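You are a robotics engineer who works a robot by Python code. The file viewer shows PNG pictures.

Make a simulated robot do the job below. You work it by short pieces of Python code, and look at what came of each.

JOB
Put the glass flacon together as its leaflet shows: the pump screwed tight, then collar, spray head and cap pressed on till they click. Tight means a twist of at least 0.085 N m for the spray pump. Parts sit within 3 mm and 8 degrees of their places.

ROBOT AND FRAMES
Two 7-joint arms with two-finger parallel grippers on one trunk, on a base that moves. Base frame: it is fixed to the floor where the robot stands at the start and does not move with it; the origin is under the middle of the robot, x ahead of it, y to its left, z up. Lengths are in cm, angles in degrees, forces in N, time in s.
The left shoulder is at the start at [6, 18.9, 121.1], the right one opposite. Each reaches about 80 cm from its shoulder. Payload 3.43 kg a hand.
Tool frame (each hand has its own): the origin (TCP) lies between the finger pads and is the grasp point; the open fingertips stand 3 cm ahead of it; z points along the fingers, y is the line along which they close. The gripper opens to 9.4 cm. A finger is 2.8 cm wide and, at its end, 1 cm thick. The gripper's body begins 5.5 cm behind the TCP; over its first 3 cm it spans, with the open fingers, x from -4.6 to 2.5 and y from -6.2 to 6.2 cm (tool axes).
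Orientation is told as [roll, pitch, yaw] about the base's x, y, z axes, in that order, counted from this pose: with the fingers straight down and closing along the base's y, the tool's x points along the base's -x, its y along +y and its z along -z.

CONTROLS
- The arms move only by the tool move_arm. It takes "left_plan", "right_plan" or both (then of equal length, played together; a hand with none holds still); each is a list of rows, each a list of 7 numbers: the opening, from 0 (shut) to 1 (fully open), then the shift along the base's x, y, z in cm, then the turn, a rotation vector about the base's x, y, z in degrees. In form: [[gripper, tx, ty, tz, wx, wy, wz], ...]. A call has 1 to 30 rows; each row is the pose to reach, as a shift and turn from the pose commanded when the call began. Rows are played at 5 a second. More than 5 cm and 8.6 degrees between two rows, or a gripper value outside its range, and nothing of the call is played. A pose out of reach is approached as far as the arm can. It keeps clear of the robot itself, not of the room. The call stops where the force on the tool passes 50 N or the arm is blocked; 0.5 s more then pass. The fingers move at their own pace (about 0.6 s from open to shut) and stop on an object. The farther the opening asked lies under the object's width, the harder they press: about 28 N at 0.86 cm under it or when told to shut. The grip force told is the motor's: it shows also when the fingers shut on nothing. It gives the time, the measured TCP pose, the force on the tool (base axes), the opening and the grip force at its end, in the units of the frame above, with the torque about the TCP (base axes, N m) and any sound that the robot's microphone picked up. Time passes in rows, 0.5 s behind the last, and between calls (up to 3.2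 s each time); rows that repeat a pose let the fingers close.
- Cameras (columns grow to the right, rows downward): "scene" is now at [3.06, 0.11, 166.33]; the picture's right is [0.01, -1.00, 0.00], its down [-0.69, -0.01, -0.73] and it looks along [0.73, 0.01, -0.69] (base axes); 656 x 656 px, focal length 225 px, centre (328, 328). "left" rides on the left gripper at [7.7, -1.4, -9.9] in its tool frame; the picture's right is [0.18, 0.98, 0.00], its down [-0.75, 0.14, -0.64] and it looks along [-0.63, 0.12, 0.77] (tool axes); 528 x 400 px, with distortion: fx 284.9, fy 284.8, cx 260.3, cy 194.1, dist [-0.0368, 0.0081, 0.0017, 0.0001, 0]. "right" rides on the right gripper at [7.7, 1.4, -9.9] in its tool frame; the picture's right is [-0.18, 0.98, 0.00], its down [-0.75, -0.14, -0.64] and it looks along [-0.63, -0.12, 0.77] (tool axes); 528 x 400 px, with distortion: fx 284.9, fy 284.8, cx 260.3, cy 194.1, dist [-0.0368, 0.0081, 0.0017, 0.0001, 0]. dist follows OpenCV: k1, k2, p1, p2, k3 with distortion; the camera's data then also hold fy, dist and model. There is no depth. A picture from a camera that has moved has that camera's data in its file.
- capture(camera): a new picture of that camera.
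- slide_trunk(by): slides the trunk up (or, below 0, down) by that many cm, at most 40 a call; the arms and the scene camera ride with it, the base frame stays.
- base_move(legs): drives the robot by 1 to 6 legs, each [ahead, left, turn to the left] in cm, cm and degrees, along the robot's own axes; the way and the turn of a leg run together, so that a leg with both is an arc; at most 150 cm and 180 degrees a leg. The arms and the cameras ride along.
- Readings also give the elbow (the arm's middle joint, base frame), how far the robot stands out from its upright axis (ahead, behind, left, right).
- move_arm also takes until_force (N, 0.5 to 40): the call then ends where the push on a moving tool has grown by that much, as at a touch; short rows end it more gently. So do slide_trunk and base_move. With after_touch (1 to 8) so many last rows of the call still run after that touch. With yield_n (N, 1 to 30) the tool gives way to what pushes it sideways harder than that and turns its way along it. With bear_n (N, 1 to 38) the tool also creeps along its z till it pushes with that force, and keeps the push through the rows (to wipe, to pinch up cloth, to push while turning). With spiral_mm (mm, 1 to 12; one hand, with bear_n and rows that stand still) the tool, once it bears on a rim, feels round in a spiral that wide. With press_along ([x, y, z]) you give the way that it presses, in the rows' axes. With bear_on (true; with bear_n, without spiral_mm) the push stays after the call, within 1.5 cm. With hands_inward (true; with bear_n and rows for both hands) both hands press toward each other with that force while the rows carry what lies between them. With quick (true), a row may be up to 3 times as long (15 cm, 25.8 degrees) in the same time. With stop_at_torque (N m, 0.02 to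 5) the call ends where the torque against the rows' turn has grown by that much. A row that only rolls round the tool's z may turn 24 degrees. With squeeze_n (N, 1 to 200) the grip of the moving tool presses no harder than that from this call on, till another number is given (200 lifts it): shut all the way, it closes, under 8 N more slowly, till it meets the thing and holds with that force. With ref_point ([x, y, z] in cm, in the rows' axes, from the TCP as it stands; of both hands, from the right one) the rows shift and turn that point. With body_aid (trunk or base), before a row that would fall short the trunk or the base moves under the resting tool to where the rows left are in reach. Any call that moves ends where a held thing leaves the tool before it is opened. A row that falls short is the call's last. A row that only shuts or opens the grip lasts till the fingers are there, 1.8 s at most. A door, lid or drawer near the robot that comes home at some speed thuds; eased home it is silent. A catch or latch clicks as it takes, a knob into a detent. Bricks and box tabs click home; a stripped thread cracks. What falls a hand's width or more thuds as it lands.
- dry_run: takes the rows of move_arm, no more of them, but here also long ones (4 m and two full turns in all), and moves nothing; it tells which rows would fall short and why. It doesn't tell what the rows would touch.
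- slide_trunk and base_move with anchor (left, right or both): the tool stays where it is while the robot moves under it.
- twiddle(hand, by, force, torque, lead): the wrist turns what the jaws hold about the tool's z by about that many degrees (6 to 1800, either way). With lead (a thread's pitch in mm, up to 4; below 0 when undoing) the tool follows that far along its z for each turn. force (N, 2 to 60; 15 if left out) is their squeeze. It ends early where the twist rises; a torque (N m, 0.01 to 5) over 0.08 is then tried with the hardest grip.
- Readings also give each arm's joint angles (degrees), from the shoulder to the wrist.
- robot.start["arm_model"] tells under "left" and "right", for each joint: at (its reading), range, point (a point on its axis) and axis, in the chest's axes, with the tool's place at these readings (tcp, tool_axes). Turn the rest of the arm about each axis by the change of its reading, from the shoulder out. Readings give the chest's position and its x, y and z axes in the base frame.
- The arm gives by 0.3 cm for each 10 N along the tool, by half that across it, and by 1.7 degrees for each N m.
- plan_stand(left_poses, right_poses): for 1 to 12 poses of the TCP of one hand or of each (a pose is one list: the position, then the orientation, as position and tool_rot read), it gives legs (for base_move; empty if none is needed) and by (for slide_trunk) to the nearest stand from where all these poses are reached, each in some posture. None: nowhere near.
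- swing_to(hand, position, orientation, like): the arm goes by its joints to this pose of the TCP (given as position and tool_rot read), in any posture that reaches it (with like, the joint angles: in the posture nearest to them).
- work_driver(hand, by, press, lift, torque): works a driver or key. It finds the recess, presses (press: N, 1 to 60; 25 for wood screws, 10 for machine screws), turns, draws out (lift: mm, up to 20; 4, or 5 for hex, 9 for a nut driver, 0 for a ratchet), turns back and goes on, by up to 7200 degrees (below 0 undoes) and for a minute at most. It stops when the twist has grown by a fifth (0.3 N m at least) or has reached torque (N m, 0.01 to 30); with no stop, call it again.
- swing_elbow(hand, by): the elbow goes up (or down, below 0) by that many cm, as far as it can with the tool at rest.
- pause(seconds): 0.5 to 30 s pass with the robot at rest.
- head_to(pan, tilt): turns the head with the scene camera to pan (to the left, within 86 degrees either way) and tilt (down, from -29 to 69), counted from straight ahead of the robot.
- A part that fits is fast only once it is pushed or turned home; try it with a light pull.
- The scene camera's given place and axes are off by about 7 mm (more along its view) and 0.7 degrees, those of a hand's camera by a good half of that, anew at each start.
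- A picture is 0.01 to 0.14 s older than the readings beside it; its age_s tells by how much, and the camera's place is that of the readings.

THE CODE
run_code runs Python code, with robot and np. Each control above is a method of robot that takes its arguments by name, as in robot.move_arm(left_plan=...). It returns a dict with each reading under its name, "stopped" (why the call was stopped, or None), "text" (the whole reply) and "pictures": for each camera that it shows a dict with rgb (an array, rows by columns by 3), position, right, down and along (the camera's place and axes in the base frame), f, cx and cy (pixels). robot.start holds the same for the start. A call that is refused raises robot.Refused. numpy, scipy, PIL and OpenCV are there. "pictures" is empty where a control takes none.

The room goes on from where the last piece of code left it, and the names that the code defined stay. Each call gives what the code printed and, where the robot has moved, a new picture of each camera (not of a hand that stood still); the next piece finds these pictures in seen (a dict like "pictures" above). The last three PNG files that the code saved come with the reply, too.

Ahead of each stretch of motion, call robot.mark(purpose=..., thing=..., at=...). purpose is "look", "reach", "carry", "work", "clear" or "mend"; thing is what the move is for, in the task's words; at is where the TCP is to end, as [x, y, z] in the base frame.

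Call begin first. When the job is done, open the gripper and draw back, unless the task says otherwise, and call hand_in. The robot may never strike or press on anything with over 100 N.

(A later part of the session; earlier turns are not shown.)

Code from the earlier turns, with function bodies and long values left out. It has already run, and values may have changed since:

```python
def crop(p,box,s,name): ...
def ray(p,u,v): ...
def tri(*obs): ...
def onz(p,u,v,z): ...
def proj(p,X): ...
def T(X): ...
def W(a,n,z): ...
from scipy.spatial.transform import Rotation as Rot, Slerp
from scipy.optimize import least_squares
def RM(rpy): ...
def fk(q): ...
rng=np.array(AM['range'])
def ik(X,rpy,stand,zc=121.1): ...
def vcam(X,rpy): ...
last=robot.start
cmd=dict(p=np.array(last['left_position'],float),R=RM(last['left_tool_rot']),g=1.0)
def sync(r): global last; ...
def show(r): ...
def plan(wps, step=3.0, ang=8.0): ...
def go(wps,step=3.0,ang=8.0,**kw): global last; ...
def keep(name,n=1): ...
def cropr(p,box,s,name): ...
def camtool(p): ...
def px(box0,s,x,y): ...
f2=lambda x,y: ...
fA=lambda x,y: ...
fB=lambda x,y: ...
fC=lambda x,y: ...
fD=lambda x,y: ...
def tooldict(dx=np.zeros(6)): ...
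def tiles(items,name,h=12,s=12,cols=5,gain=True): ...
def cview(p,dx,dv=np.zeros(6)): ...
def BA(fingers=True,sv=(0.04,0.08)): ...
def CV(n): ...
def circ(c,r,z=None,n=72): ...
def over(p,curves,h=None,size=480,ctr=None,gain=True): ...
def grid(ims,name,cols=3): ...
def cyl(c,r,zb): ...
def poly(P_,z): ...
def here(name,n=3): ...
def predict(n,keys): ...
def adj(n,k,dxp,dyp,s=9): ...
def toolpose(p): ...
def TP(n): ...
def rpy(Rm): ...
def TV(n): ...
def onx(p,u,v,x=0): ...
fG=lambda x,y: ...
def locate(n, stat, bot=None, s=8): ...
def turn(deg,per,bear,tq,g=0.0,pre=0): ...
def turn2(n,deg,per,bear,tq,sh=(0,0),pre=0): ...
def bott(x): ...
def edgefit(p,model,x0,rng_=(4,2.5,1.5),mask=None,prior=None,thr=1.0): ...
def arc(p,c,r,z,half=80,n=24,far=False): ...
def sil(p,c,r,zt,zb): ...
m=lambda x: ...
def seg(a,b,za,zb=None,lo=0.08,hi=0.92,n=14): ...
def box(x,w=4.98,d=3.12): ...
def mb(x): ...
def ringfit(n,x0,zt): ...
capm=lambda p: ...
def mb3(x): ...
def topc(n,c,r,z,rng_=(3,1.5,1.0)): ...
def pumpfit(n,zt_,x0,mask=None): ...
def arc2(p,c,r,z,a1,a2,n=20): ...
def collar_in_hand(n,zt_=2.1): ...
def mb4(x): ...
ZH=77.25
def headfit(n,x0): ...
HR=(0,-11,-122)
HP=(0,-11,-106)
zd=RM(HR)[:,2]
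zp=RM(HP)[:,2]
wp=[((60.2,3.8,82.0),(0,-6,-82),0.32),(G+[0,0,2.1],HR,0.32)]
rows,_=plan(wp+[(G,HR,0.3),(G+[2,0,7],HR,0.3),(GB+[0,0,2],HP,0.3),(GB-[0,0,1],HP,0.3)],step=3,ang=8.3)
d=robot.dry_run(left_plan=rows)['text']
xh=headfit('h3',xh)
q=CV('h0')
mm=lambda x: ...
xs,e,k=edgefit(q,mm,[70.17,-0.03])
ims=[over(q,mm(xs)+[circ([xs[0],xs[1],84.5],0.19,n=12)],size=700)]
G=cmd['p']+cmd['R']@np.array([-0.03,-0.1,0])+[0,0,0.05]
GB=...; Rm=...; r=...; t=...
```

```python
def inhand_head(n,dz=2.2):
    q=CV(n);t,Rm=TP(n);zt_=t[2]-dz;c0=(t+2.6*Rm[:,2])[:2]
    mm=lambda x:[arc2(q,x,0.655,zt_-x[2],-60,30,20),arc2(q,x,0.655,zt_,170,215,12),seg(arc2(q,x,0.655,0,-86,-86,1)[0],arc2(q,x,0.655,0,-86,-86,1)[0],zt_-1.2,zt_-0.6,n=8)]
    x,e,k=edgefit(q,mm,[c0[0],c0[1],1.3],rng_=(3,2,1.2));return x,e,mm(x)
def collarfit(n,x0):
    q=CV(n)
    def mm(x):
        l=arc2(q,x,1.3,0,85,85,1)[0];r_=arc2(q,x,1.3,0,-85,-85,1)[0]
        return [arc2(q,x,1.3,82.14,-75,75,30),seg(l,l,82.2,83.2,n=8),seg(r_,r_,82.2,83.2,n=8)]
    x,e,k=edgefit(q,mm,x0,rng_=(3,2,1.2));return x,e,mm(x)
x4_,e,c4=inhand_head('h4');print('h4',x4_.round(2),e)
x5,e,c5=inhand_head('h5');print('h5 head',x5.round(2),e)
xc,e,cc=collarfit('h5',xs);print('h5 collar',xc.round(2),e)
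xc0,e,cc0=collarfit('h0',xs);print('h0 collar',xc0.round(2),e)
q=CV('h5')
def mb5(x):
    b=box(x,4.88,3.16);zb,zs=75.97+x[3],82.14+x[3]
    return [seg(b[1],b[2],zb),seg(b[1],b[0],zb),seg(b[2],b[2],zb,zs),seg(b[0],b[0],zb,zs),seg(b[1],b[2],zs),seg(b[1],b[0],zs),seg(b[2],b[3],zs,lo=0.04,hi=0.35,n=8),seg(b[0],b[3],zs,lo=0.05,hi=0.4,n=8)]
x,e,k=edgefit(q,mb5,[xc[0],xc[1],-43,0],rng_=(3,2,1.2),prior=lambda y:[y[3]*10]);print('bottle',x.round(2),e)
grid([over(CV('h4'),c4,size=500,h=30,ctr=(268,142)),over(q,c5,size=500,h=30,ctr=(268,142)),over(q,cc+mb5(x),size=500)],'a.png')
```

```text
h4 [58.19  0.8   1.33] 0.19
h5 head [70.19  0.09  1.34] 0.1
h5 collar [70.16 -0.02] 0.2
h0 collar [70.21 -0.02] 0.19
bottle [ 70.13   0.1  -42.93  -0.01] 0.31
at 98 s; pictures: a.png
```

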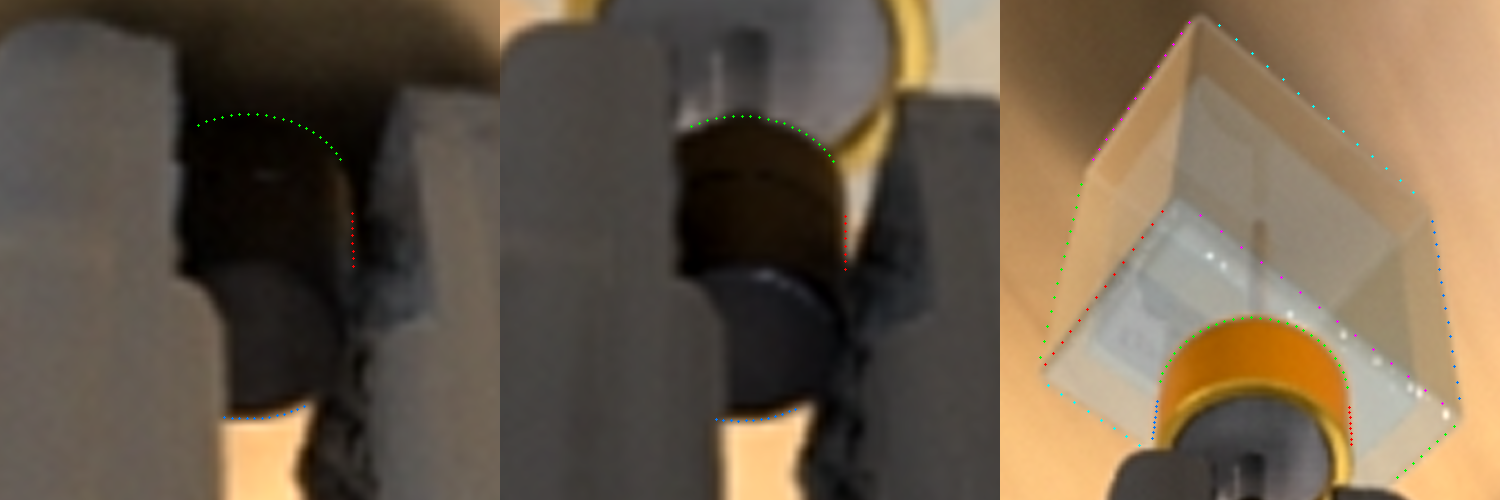

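```python
print('stem base',onz(q,267.4,118.1,83.55))
cmd['p'],cmd['R']=TP('h5');t=cmd['p'].copy()
robot.mark(purpose='work',thing='spray head',at=[float(t[0]),float(t[1]),87.3])
r=go([(t+[-0.03,-0.07,-0.3],None,0,0.3),(t+[-0.03,-0.07,-1.65],None,0,0.12)],until_force=5)
p=keep('h6',3);t,Rm=TP('h6');print(t,rpy(Rm))
x5,e,c5=inhand_head('h6');print('head',x5.round(2),e)
xc,e,cc=collarfit('h6',xs);print('collar',xc.round(2),e)
grid([over(CV('h6'),c5+cc,size=800,h=45,ctr=(268,135))],'a.png')
```

```text
stem base [70.17  0.03 83.55]
{'stopped': "stopped in row 10 (left hand): the force on the tool changed by as much as was asked; the commanded pose now lies on the row's line, as far along as the tool got", 'time': 100.2, 'left_position': [70.44, 0.39, 87.72], 'left_tool_rot': [0.0, -10.9, -105.8], 'left_contact_force': [0.2, -0.1, -0.1], 'left_torque': [-0.01, 0.0, 0.0], 'left_gripper_width': 1.21, 'left_grip_force': 28.5, 'left_joint angles': [42.5, 66.1, -14.4, 120.1, -149.5, -17.1, 21.7]}
  > left joints allow a turn about the tool's z of: [190.0, -150.0]
  > stopped in row 10 (left hand): the force on the tool changed by as much as was asked; the commanded pose now lies on the row's line, as far along as the tool got
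[70.34345992  0.35410306 87.79404847] [   0.03  -10.92 -105.83]
head [70.21 -0.13  1.34] 0.18
collar [70.17 -0.19] 0.11
at 100 s; pictures: scene, left, a.png
```

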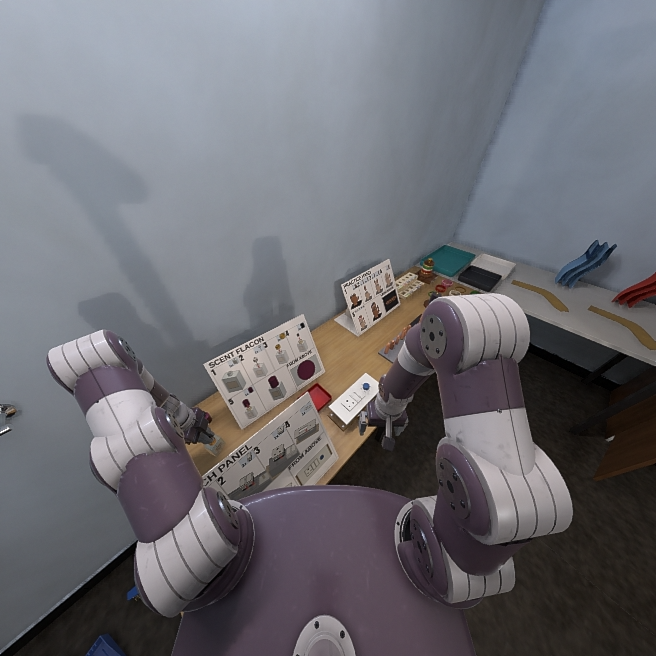

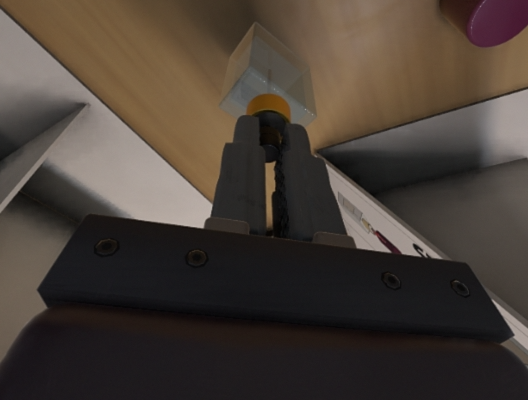

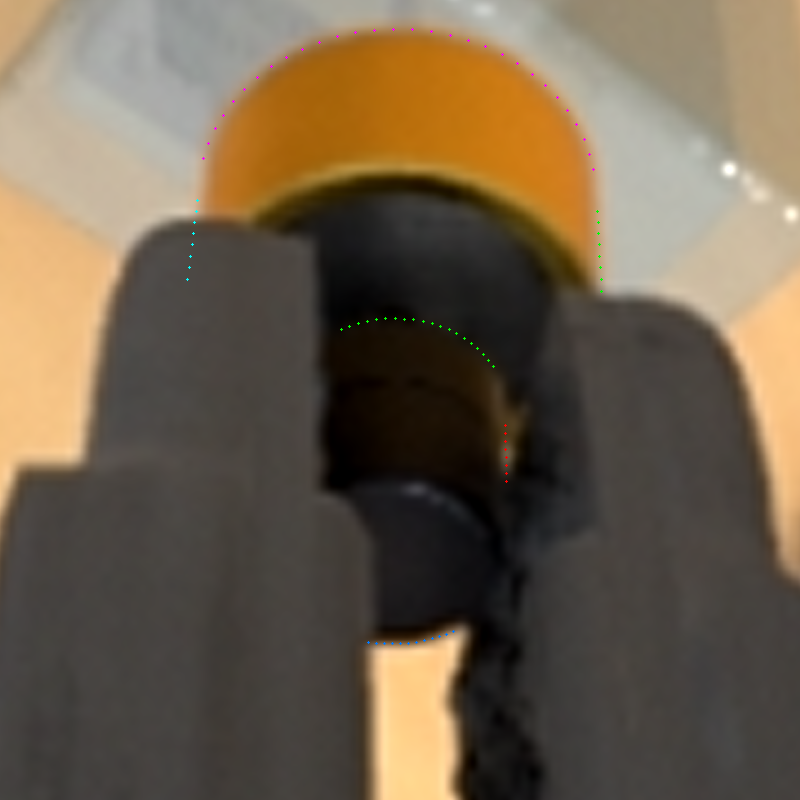

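```python
r=robot.move_arm(left_plan=[[0,-0.02,0,-0.11*(i+1),0,0,0] for i in range(11)],until_force=20);sync(r);show(r)
p=keep('h7',3);t,Rm=TP('h7');print(t,rpy(Rm))
x5,e,c5=inhand_head('h7');print('head',x5.round(2),e)
xc,e,cc=collarfit('h7',xs);print('collar',xc.round(2),e)
grid([over(CV('h7'),c5+cc,size=800,h=45,ctr=(268,135))],'a.png')
```

```text
{'stopped': None, 'time': 102.7, 'left_position': [70.28, 0.37, 87.27], 'left_tool_rot': [0.3, -10.9, -106.0], 'left_contact_force': [-0.6, -0.1, 19.2], 'left_torque': [-0.11, 0.0, 0.03], 'left_gripper_width': 1.25, 'left_grip_force': 27.8, 'left_joint angles': [42.6, 67.2, -14.2, 119.0, -148.6, -16.9, 20.8]}
  > left joints allow a turn about the tool's z of: [190.0, -150.0]
  > heard: snap
[70.32399733  0.37538158 87.28112144] [   0.3   -10.9  -105.92]
head [70.22 -0.24  1.36] 0.2
collar [70.17 -0.17] 0.17
at 103 s; pictures: scene, left, a.png
```

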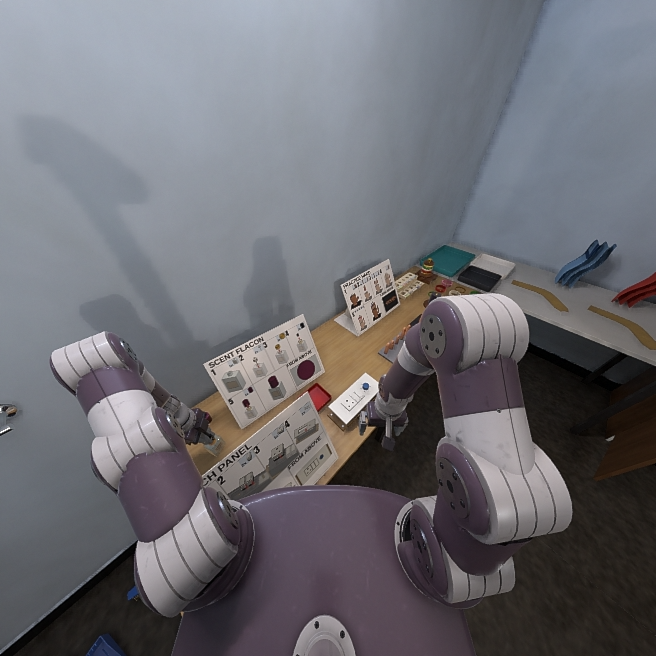

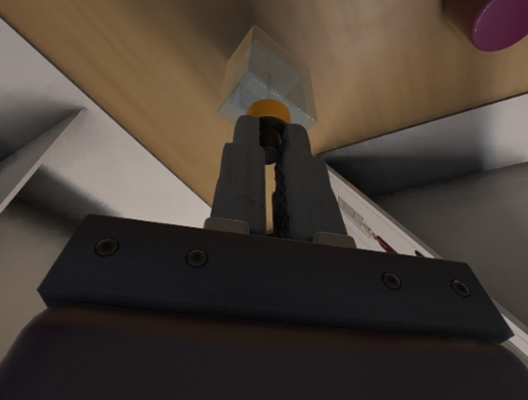

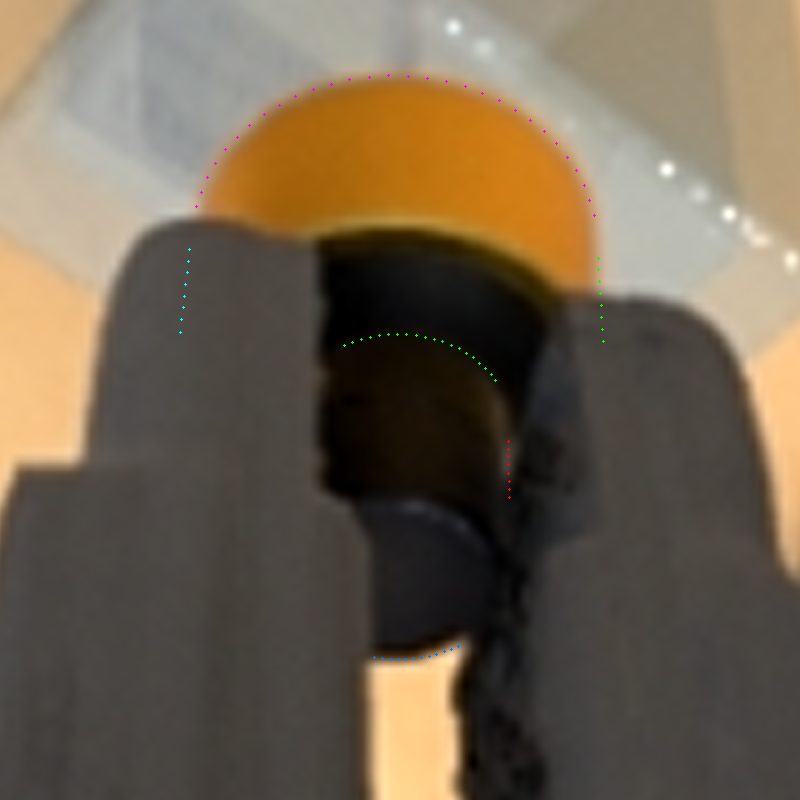

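```python
robot.mark(purpose='work',thing='spray head',at=[70.32,0.38,87.3])
r=robot.move_arm(left_plan=[[0,0,0,0.45,0,0,0],[0,0,0,0.85,0,0,0],[0,0,0,1.15,0,0,0]]);sync(r);show(r)
p=keep('h8',2)
r=robot.move_arm(left_plan=[[0,0,0,-0.18*(i+1),0,0,0] for i in range(4)],until_force=3);sync(r);show(r)
p=keep('h9',2)
grid([over(TV(n),[circ([0,0,3],0.1,n=4)],size=500,h=75,ctr=(268,95)) for n in('h7','h8','h9')],'a.png')
print('leaflet foot edge',T(onz(CV('Z'),150,97,76.2)),T(onz(CV('Z'),187,214,76.2)),'table back',T(onz(CV('Z'),470,242,76)),T(onz(CV('Z'),380,247,76)))
print('sheet edge',[T(onz(CV('Z'),134,217,z)) for z in (83,85,87)])
q=CV('h5');print('cap',edgefit(q,lambda x:[arc2(q,x,1.6,79.9,130,230),arc2(q,x,1.6,76.0,75,85,4)],[82.25,3.35]))
def fkw(qj):
    ax=np.array(last['chest axes']).T;o=np.array(last['chest position']);p_,r_,pts=fk(qj);return ax@p_+o,ax@r_,pts@ax.T+o
stand2=np.array([25.55,-25.5,-20.03])
def ik2(X,rp,q0):
    f=lambda qj:np.r_[fkw(qj)[0]-X,30*Rot.from_matrix(fkw(qj)[1]@RM(rp).T).as_rotvec(),0.01*(qj[2]-q0[2])]
    return least_squares(f,q0,bounds=(rng[:,0],rng[:,1])).x
qa=ik2(np.array([70.6,1.0,90.2]),HP,np.array(last['left_joint angles'],float));qb=ik2(np.array([82.2,3.6,87.5]),(0,0,-66),np.array([36,70,-5,90,0,25,-82.]))
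print(qa.round(0),qb.round(0))
for s in np.linspace(0,1,9):
    p_,r_,pts=fkw(qa+(qb-qa)*s);cs=np.array([T(p_+r_@np.array([a,b,c])) for a in(-4.6,2.5) for b in(-7,7) for c in(-5.5,-13)])
    print(round(s,2),T(p_),rpy(r_).round(0),'body max n',cs[cs[:,1].argmax()],'wrist',T(pts[5]))
```

```text
{'stopped': None, 'time': 103.7, 'left_position': [70.09, 0.38, 87.78], 'left_tool_rot': [0.1, -10.8, -105.9], 'left_contact_force': [-0.3, -0.2, -1.3], 'left_torque': [-0.02, 0.0, 0.01], 'left_gripper_width': 1.24, 'left_grip_force': 28.3, 'left_joint angles': [42.6, 66.0, -14.0, 120.0, -149.3, -17.0, 21.4]}
  > left joints allow a turn about the tool's z of: [190.0, -150.0]
{'stopped': "stopped in row 4 (left hand): the force on the tool changed by as much as was asked; the commanded pose now lies on the row's line, as far along as the tool got", 'time': 105.0, 'left_position': [70.21, 0.27, 87.35], 'left_tool_rot': [0.1, -10.8, -105.9], 'left_contact_force': [0.6, 0.7, 0.6], 'left_torque': [0.02, 0.0, 0.0], 'left_gripper_width': 1.24, 'left_grip_force': 28.0, 'left_joint angles': [42.5, 66.7, -13.8, 119.4, -148.7, -16.7, 20.9]}
  > left joints allow a turn about the tool's z of: [190.0, -150.0]
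  > stopped in row 4 (left hand): the force on the tool changed by as much as was asked; the commanded pose now lies on the row's line, as far along as the tool got
leaflet foot edge [33.7 34.2 76.2] [46.8 35.2 76.2] table back [56.5  2.2 76. ] [55.8 13.3 76. ]
sheet edge [array([40.4, 36.1, 83. ]), array([38.6, 34.6, 85. ]), array([36.9, 33. , 87. ])]
cap (array([82.26888718,  3.61198295]), 0.0, 21)
[  43.   62.  -14.  120. -155.  -21.   27.] [ 37.  69.  -5.  87.  -0.  29. -83.]
0.0 [34.9 24.  90.2] [  -0.  -11. -106.] body max n [38.  31.1 96.5] wrist [ 37.4  21.  110.3]
0.12 [39.8 25.1 89.8] [   9.   -6. -102.] body max n [42.5 31.8 96.8] wrist [ 38.7  21.5 109.9]
0.25 [44.2 25.  89.8] [ 14.  -1. -96.] body max n [46.6 31.6 96.9] wrist [ 40.   22.1 109.6]
0.38 [47.5 23.9 89.8] [ 18.   4. -90.] body max n [49.9 30.6 96.8] wrist [ 41.2  22.7 109.3]
0.5 [49.3 22.5 89.7] [ 18.   9. -83.] body max n [ 49.8  29.7 103.4] wrist [ 42.4  23.4 109. ]
0.62 [49.7 21.5 89.3] [ 16.  11. -77.] body max n [ 51.4  29.3 102.6] wrist [ 43.5  24.1 108.7]
0.75 [49.  21.6 88.7] [ 11.  11. -73.] body max n [ 52.4  29.1 101.7] wrist [ 44.5  24.8 108.4]
0.88 [47.7 23.1 88. ] [  6.   7. -69.] body max n [ 53.1  29.6 100.9] wrist [ 45.6  25.5 108.2]
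1.0 [46.5 26.3 87.5] [  0.   0. -66.] body max n [39.5 30.9 93. ] wrist [ 46.5  26.3 108. ]
at 105 s; pictures: scene, a.png
```

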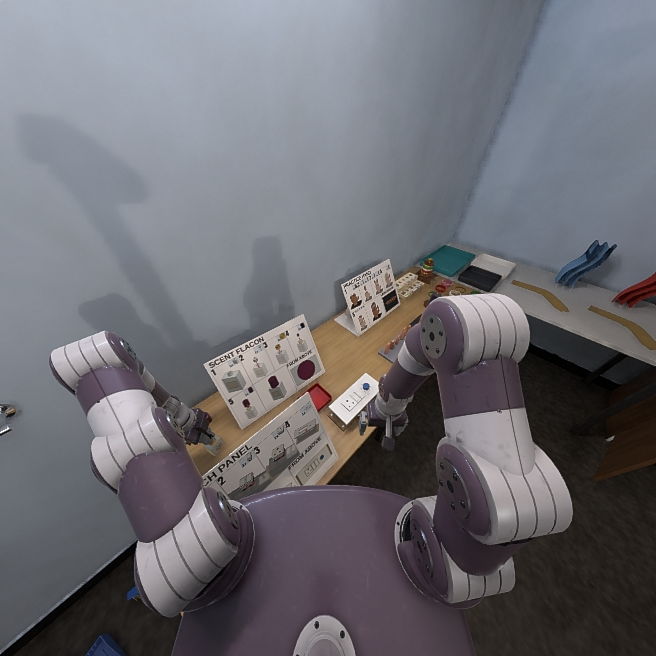

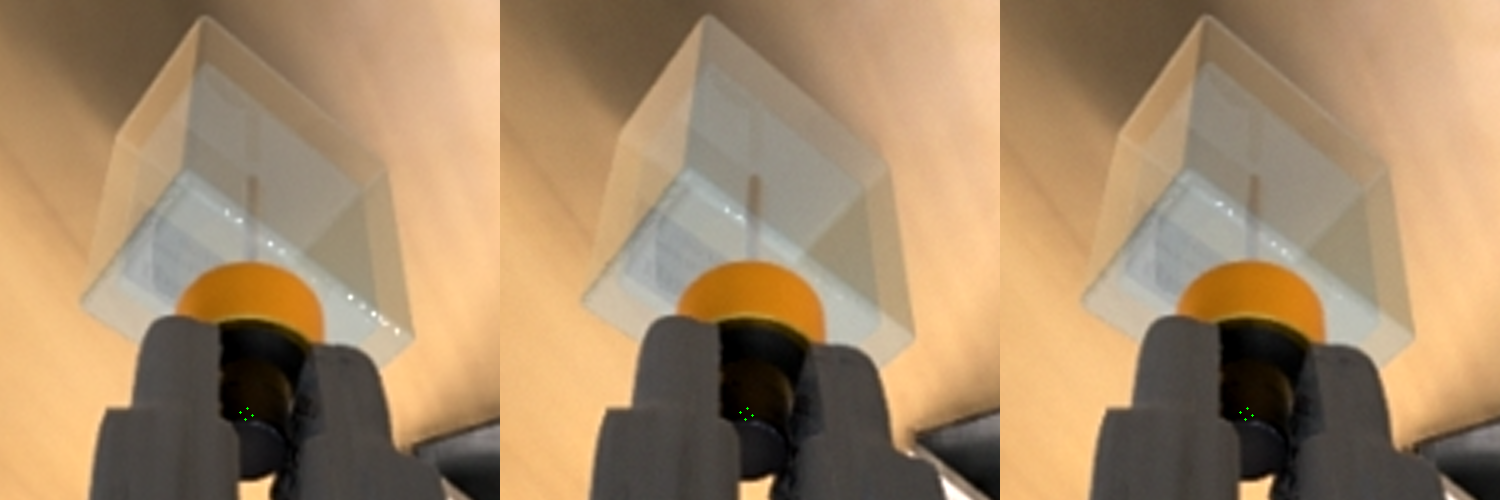

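```python
cmd['p'],cmd['R']=TP('h9');t=cmd['p'].copy();cmd['g']=0
robot.mark(purpose='clear',thing='spray head',at=[71,1.6,90.8])
r=go([(t,None,0.3),(t+[0.1,0.2,1.6],None,0.4),((71,1.6,90.8),None,0.52)],step=2.5)
p=keep('c0',3)
qa=np.array(r['left_joint angles'],float);E=np.array([77.5,3.4,89.0]);qb=ik2(E,(0,0,-66),np.array([37,62,0,95,0,20,-83.]));print(qb.round(0))
tr=np.array([T(fkw(qa+(qb-qa)*s)[0]) for s in np.linspace(0,1,9)]);print(tr.min(0),tr.max(0))
robot.mark(purpose='reach',thing='cap',at=[82.25,3.45,80.4])
r=robot.swing_to(hand='left',position=[float(v) for v in E],orientation=[0,0,-66],like=[float(v) for v in qb]);sync(r);show(r)
p=keep('c1',3);print(TP('c1')[0],rpy(TP('c1')[1]))
ZK=79.9
def capfit(n,x0):
    q=CV(n);mm=lambda x:sil(q,x[:2],x[2],ZK,ZK-x[3]);x,e,k=edgefit(q,mm,[x0[0],x0[1],1.6,3.85],rng_=(5,2.5,1.2),prior=lambda y:[(y[3]-3.85)*10,(y[2]-1.6)*10]);t,Rm=TP(n)
    print(n,x.round(2),e,'top in tool',(Rm.T@(np.r_[x[:2],ZK]-t)).round(2));return x,over(q,mm(x),size=700)
xk,im=capfit('c1',[82.25,3.45])
grid([over(CV('c0'),cyl([70.17,-0.1,85.2],0.66,83.9),size=700,h=40),im],'a.png')
```

```text
{'stopped': None, 'time': 106.3, 'left_position': [70.96, 1.52, 90.8], 'left_tool_rot': [-0.1, -11.0, -105.4], 'left_contact_force': [0.2, 0.5, 0.1], 'left_torque': [0.0, 0.01, -0.02], 'left_gripper_width': 4.92, 'left_grip_force': 0.1, 'left_joint angles': [43.7, 61.9, -14.9, 119.7, -156.6, -21.9, 28.5]}
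  > left joints allow a turn about the tool's z of: [200.0, -140.0]
[ 38.  60.   0.  99.  -0.  21. -84.]
[35.2 21.5 89. ] [46.2 25.1 90.8]
{'stopped': None, 'time': 109.8, 'left_position': [77.58, 3.44, 89.02], 'left_tool_rot': [-0.2, 0.1, -65.9], 'left_contact_force': [0.6, -0.2, -0.6], 'left_torque': [-0.01, 0.01, -0.02], 'left_gripper_width': 4.92, 'left_grip_force': 0.1, 'left_joint angles': [38.3, 66.9, -13.8, 106.6, -0.1, 20.4, -84.1]}
[77.49514193  3.37552126 89.00803491] [ -0.15   0.08 -65.9 ]
c1 [82.24  3.55  1.61  3.85] 0.13 top in tool [-1.78  4.42  9.09]
at 110 s; pictures: scene, left, a.png
```

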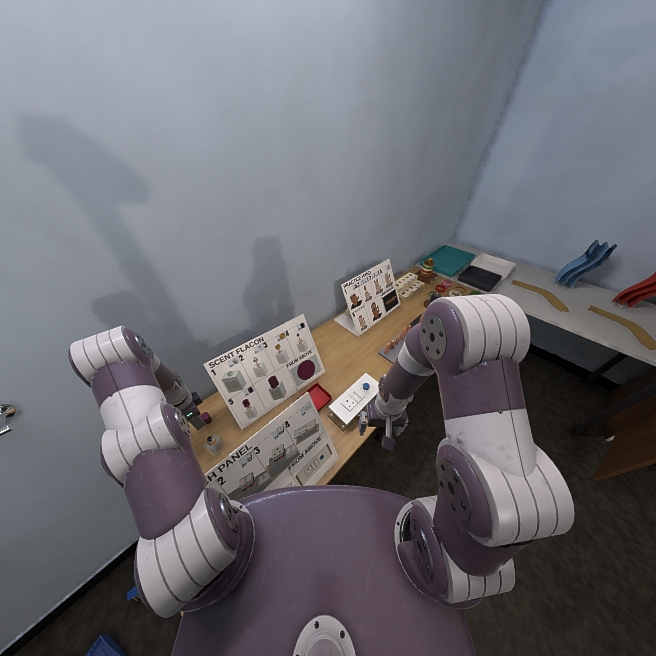

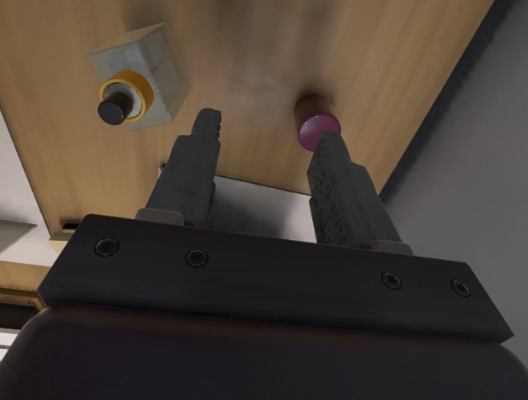

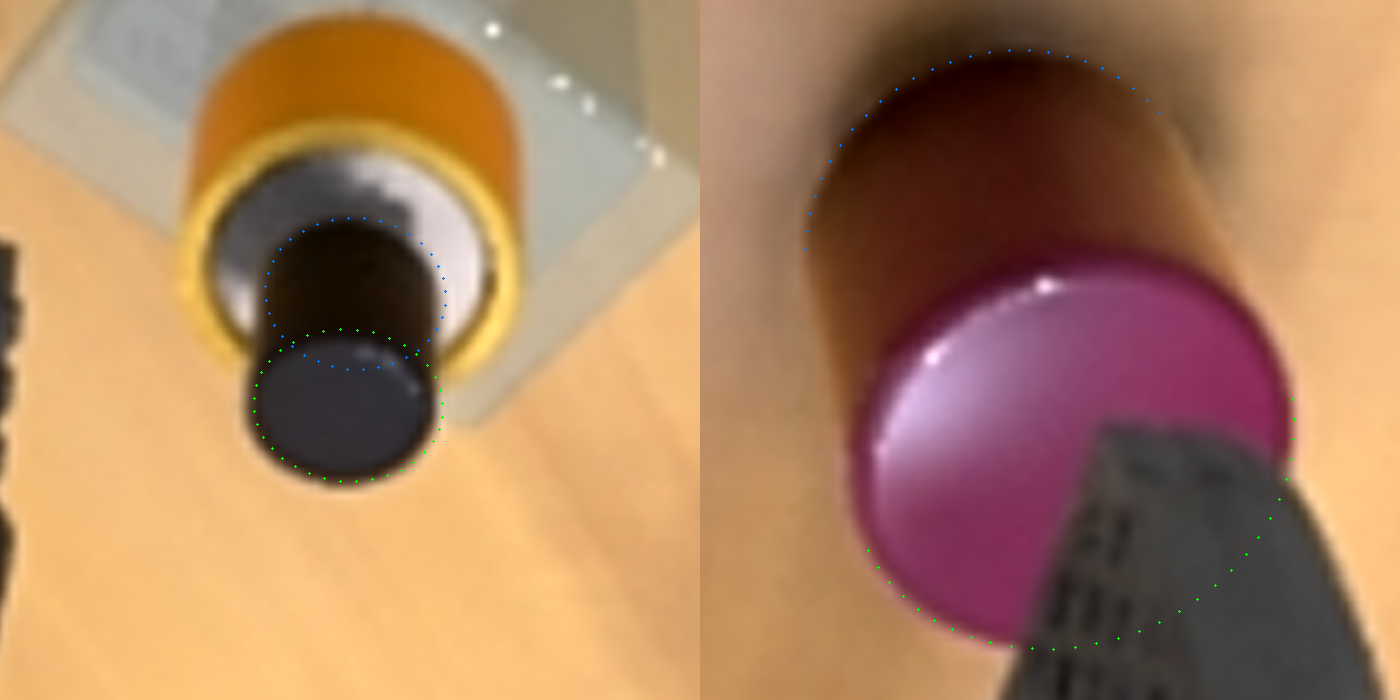

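```python
q=CV('c1');print('table back edge',T(onz(q,380,192,76)),T(onz(q,493,2,76)),'leaflet foot',T(onz(q,217,178,76.2)),T(onz(q,308,196,76.2)),'cap',T([82.24,3.55,0]))
cmd['p'],cmd['R']=TP('c1');cmd['g']=0.52
r=go([((80.8,3.55,86.3),(0,0,-66),0.52),((82.24,3.53,83.6),None,0.52),((82.24,3.53,80.6),None,0.47,1.1)],step=2.2)
p=keep('c2',3);print(TP('c2')[0],rpy(TP('c2')[1]))
xk,im=capfit('c2',[82.25,3.5]);grid([im],'a.png')
```

```text
table back edge [56.3 33.5 76. ] [56.4 16.2 76. ] leaflet foot [39.4 34.8 76.2] [49.  35.3 76.2] cap [46.5 26.4  0. ]
{'stopped': None, 'time': 111.8, 'left_position': [82.28, 3.6, 80.5], 'left_tool_rot': [0.1, 0.0, -66.0], 'left_contact_force': [0.3, 0.3, 0.3], 'left_torque': [-0.02, 0.02, 0.04], 'left_gripper_width': 4.33, 'left_grip_force': 0.0, 'left_joint angles': [36.8, 84.6, -13.7, 84.0, 0.0, 24.8, -82.8]}
  > left joints allow a turn about the tool's z of: [90.0, -250.0]
[82.25555375  3.50611029 80.51782251] [  0.1   -0.02 -66.03]
c2 [82.31  3.51  1.61  3.86] 0.2 top in tool [-0.01  0.05  0.62]
at 112 s; pictures: scene, left, a.png
```

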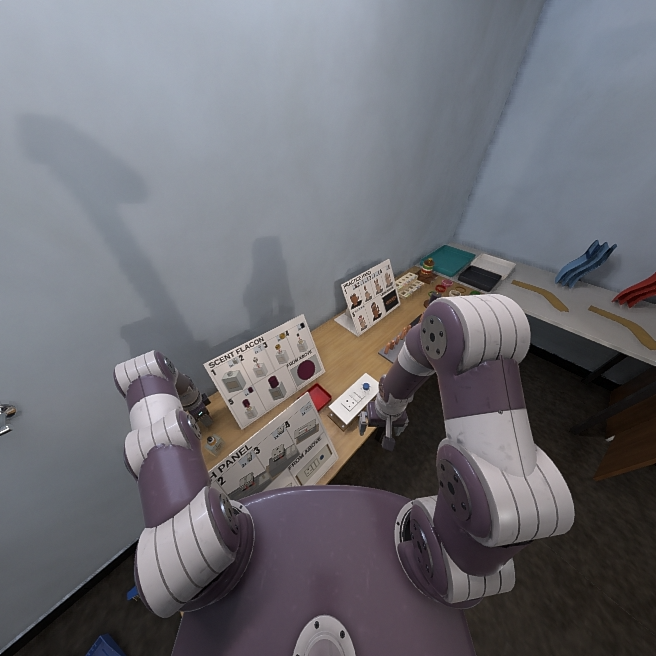

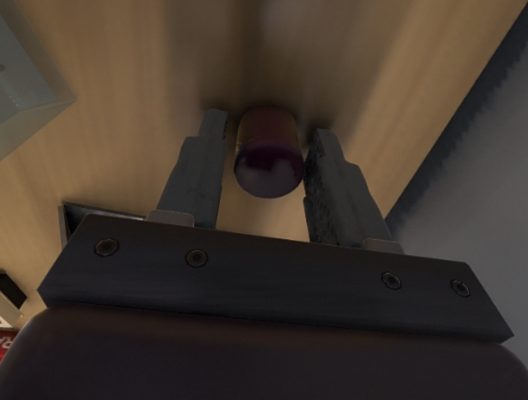

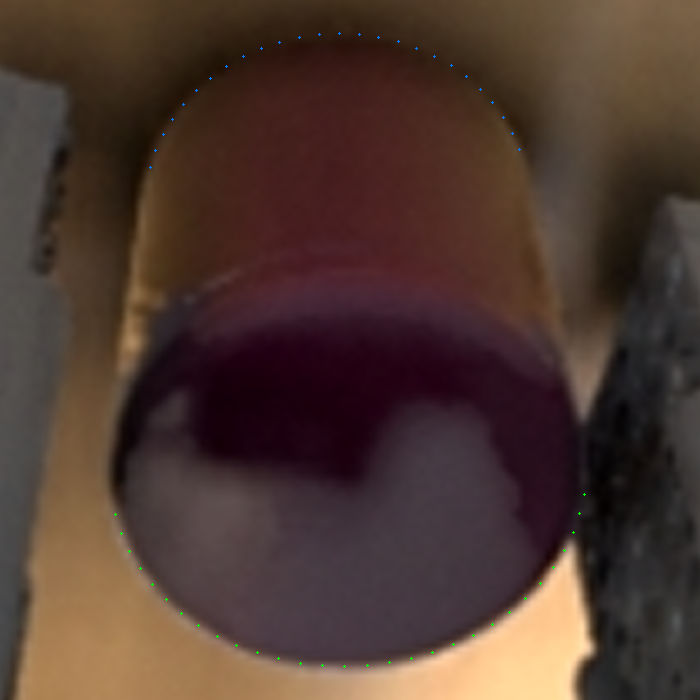

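```python
q=CV('c1');xq,e,k=edgefit(q,lambda x:sil(q,x,0.66,85.2,83.9),[70.15,-0.1]);xc1,e1,_=collarfit('c1',[70.15,-0.1]);xc0,e0,_=collarfit('c0',[70.15,-0.1]);print(xq.round(2),xc1.round(2),xc0.round(2))
xs=(xc1+xc0)/2
cmd['p'],cmd['R']=TP('c2')
r=go([((82.3,3.51,80.5),(0,0,-66),0.39),((82.3,3.51,80.5),None,0.0)])
p=keep('c3',3);print(TP('c3')[0])
if 2.8<r['left_gripper_width']<3.4:
    robot.mark(purpose='carry',thing='cap',at=[float(xs[0]),float(xs[1]),86.7])
    r=go([((82.2,3.5,82.2),None,0),((79.8,3.0,87.3),None,0),((75.5,1.6,90.5),None,0),((xs[0]+1.5,xs[1]+0.4,90.8),None,0),((xs[0],xs[1],90.4),None,0,0.9),((xs[0],xs[1],88.5),None,0,0.7)],step=2.6)
    p=keep('c4',3);t,Rm=TP('c4');print(t,rpy(Rm));q=CV('c4')
    bb=box([xs[0],xs[1],-43],4.88,3.16)
    grid([over(q,[circ([xs[0],xs[1],82.14],1.3,n=36),poly(bb,82.14),poly(bb,75.97)],size=900,h=80,ctr=(268,115))],'a.png')
```

```text
[70.07 -0.12] [70.06 -0.17] [70.1  -0.17]
{'stopped': None, 'time': 112.5, 'left_position': [82.36, 3.63, 80.62], 'left_tool_rot': [-0.1, 0.0, -66.0], 'left_contact_force': [-0.8, -0.1, -0.4], 'left_torque': [0.0, -0.01, 0.02], 'left_gripper_width': 3.19, 'left_grip_force': 28.4, 'left_joint angles': [36.8, 84.7, -13.7, 83.7, 0.1, 25.3, -82.8]}
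  > left joints allow a turn about the tool's z of: [90.0, -250.0]
[82.30871727  3.65123797 80.60567789]
{'stopped': None, 'time': 115.7, 'left_position': [70.02, -0.2, 88.57], 'left_tool_rot': [-0.1, 0.0, -66.0], 'left_contact_force': [0.5, 0.4, -0.3], 'left_torque': [0.01, 0.01, 0.0], 'left_gripper_width': 3.19, 'left_grip_force': 28.1, 'left_joint angles': [36.7, 57.9, -4.3, 121.8, 0.3, 4.6, -82.9]}
  > left joints allow a turn about the tool's z of: [90.0, -260.0]
[70.03486449 -0.17919417 88.58097666] [ -0.08   0.05 -66.02]
at 116 s; pictures: scene, left, a.png
```

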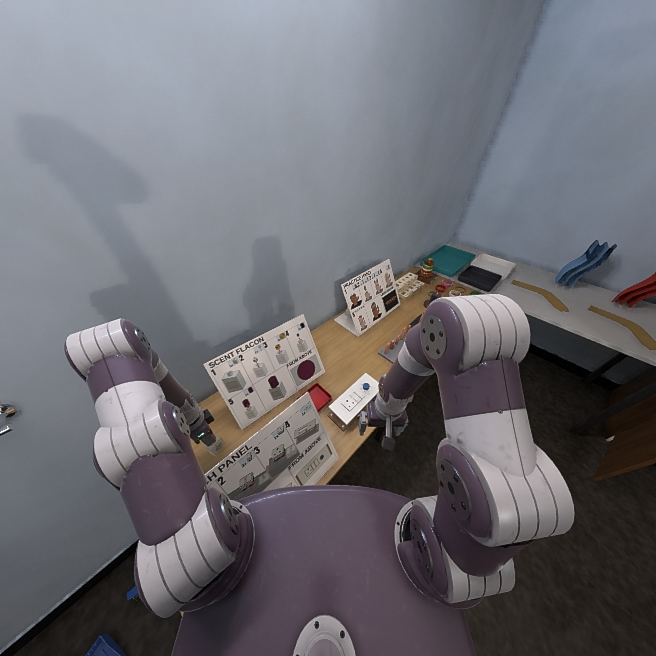

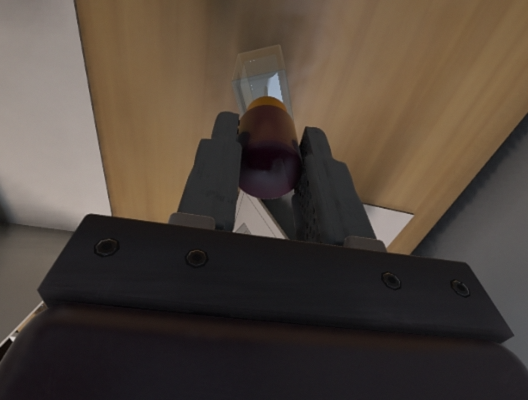

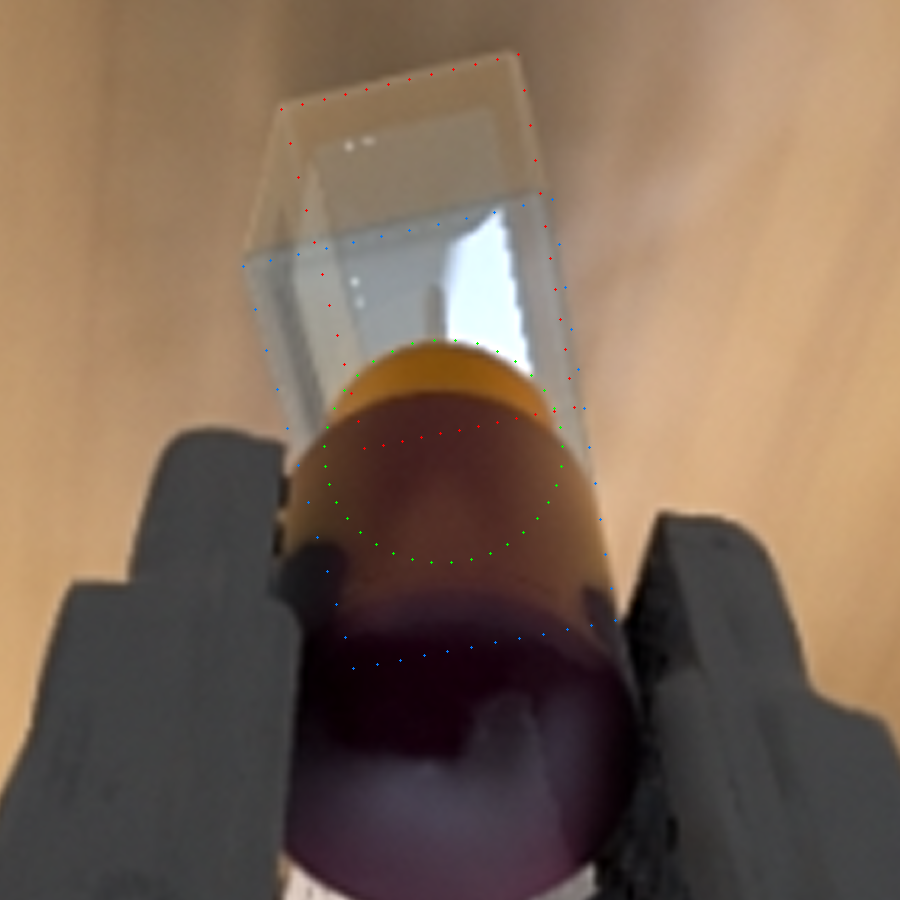

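```python
q=CV('c4');t,Rm=TP('c4');zt_=t[2]-0.66
mk=lambda x:[arc2(q,x,1.61,zt_-x[2],-60,60,30),arc2(q,x,1.61,zt_,125,235,30)]
xk,e,k=edgefit(q,mk,[t[0],t[1],3.86],rng_=(3,2,1.2));print('cap',xk.round(2),e)
mc=lambda x:[arc2(q,x,1.3,82.14,-65,65,40)]
xc,e,k=edgefit(q,mc,xs,rng_=(3,2,1.2));print('collar',xc.round(2),e)
def mb6(x):
    b=box(x,4.88,3.16);zb,zs=75.97,82.14
    return [seg(b[1],b[2],zb),seg(b[1],b[2],zs,lo=0.3),seg(b[2],b[2],zb,zs),seg(b[1],b[1],zb,zs),seg(b[2],b[3],zs,lo=0.04,hi=0.4,n=8),seg(b[1],b[0],zs,lo=0.05,hi=0.55,n=10)]
x,e,k=edgefit(q,mb6,[xc[0],xc[1],-43],rng_=(2.5,1.5,1.2));print('bottle',x.round(2),e)
grid([over(q,mk(xk)+mc(xc)+mb6(x),size=900)],'a.png')
```

```text
cap [70.04 -0.28  3.88] 0.17
collar [70.06 -0.21] 0.09
bottle [ 70.02  -0.11 -42.47] 0.12
at 116 s; pictures: a.png
```

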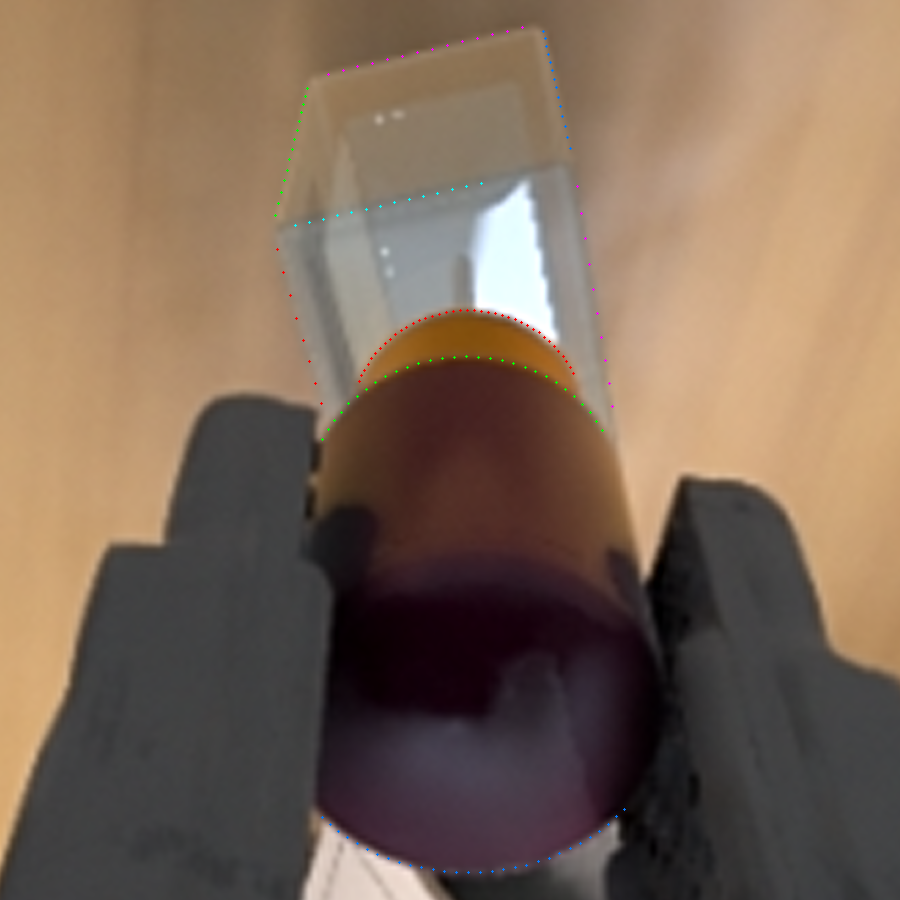

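```python
cmd['p'],cmd['R']=TP('c4');t=cmd['p'].copy()
robot.mark(purpose='work',thing='cap',at=[70.05,-0.1,86.7])
r=go([(t+[0.01,0.08,-0.2],None,0,0.25),(t+[0.01,0.08,-2.55],None,0,0.14)],until_force=22)
p=keep('c5',3);t,Rm=TP('c5');print(t,rpy(Rm))
grid([over(TV(n),cyl([-0.09,-0.03,0.66],1.61,4.54),size=700,h=85,ctr=(268,120)) for n in('c4','c5')],'a.png')
```

```text
{'stopped': None, 'time': 119.6, 'left_position': [70.07, 0.06, 86.68], 'left_tool_rot': [0.2, -0.1, -65.9], 'left_contact_force': [-0.2, -1.0, 19.5], 'left_torque': [-0.09, 0.0, 0.0], 'left_gripper_width': 3.19, 'left_grip_force': 28.5, 'left_joint angles': [36.9, 61.0, -3.3, 119.5, 1.5, 2.7, -84.3]}
  > left joints allow a turn about the tool's z of: [100.0, -260.0]
  > heard: snap
[70.0844059   0.0040218  86.74219295] [  0.21  -0.07 -65.96]
at 120 s; pictures: scene, left, a.png
```

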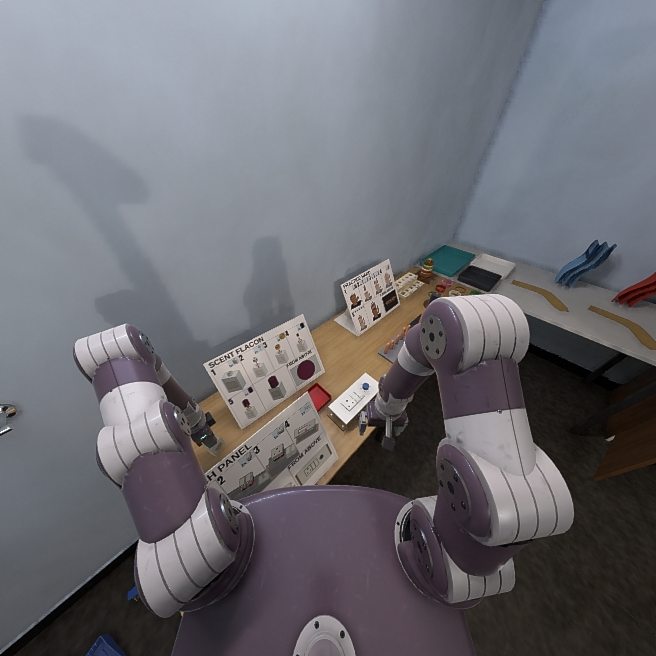

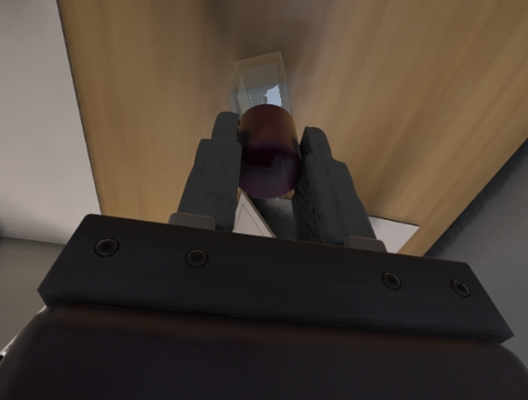

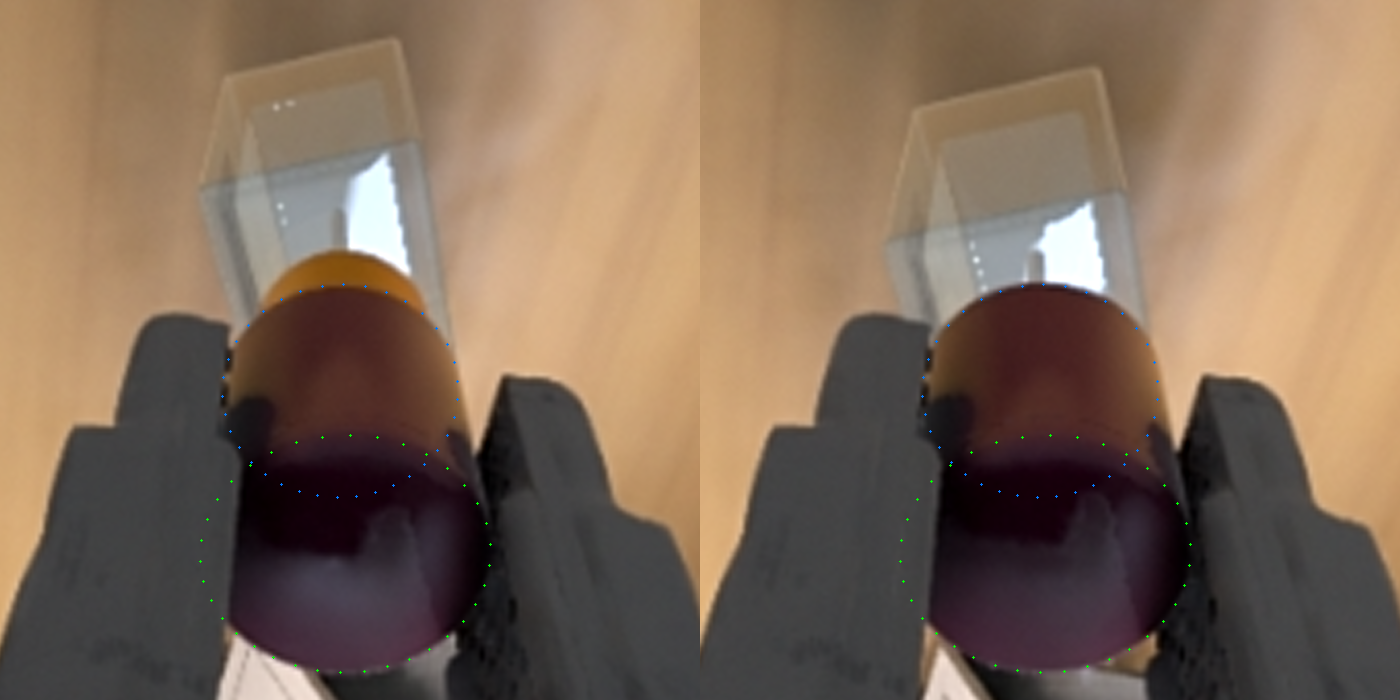

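```python
robot.mark(purpose='work',thing='cap',at=[70.07,-0.05,86.7])
r=robot.move_arm(left_plan=[[0,0,0,0.45,0,0,0],[0,0,0,0.85,0,0,0],[0,0,0,1.15,0,0,0]]);sync(r);show(r)
p=keep('c6',2)
r=robot.move_arm(left_plan=[[0,0,0,-0.18*(i+1),0,0,0] for i in range(4)],until_force=3);sync(r);show(r)
p=keep('c7',2)
grid([over(TV(n),[circ([0,0,3],0.1,n=4)],size=500,h=80,ctr=(268,120)) for n in('c5','c6','c7')],'a.png')
```

```text
{'stopped': None, 'time': 120.6, 'left_position': [69.85, -0.06, 87.16], 'left_tool_rot': [-0.1, 0.0, -65.9], 'left_contact_force': [0.3, -1.1, -1.6], 'left_torque': [0.01, -0.01, -0.03], 'left_gripper_width': 3.19, 'left_grip_force': 28.0, 'left_joint angles': [36.8, 59.9, -3.2, 120.3, 0.2, 3.0, -83.1]}
  > left joints allow a turn about the tool's z of: [90.0, -260.0]
{'stopped': "stopped in row 4 (left hand): the force on the tool changed by as much as was asked; the commanded pose now lies on the row's line, as far along as the tool got", 'time': 121.9, 'left_position': [70.09, -0.06, 86.86], 'left_tool_rot': [-0.1, 0.0, -65.9], 'left_contact_force': [-0.2, -0.7, 0.7], 'left_torque': [0.04, 0.0, -0.01], 'left_gripper_width': 3.19, 'left_grip_force': 28.1, 'left_joint angles': [36.9, 60.4, -3.0, 119.7, 0.4, 2.8, -83.3]}
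  > left joints allow a turn about the tool's z of: [90.0, -260.0]
  > stopped in row 4 (left hand): the force on the tool changed by as much as was asked; the commanded pose now lies on the row's line, as far along as the tool got
at 122 s; pictures: scene, a.png
```

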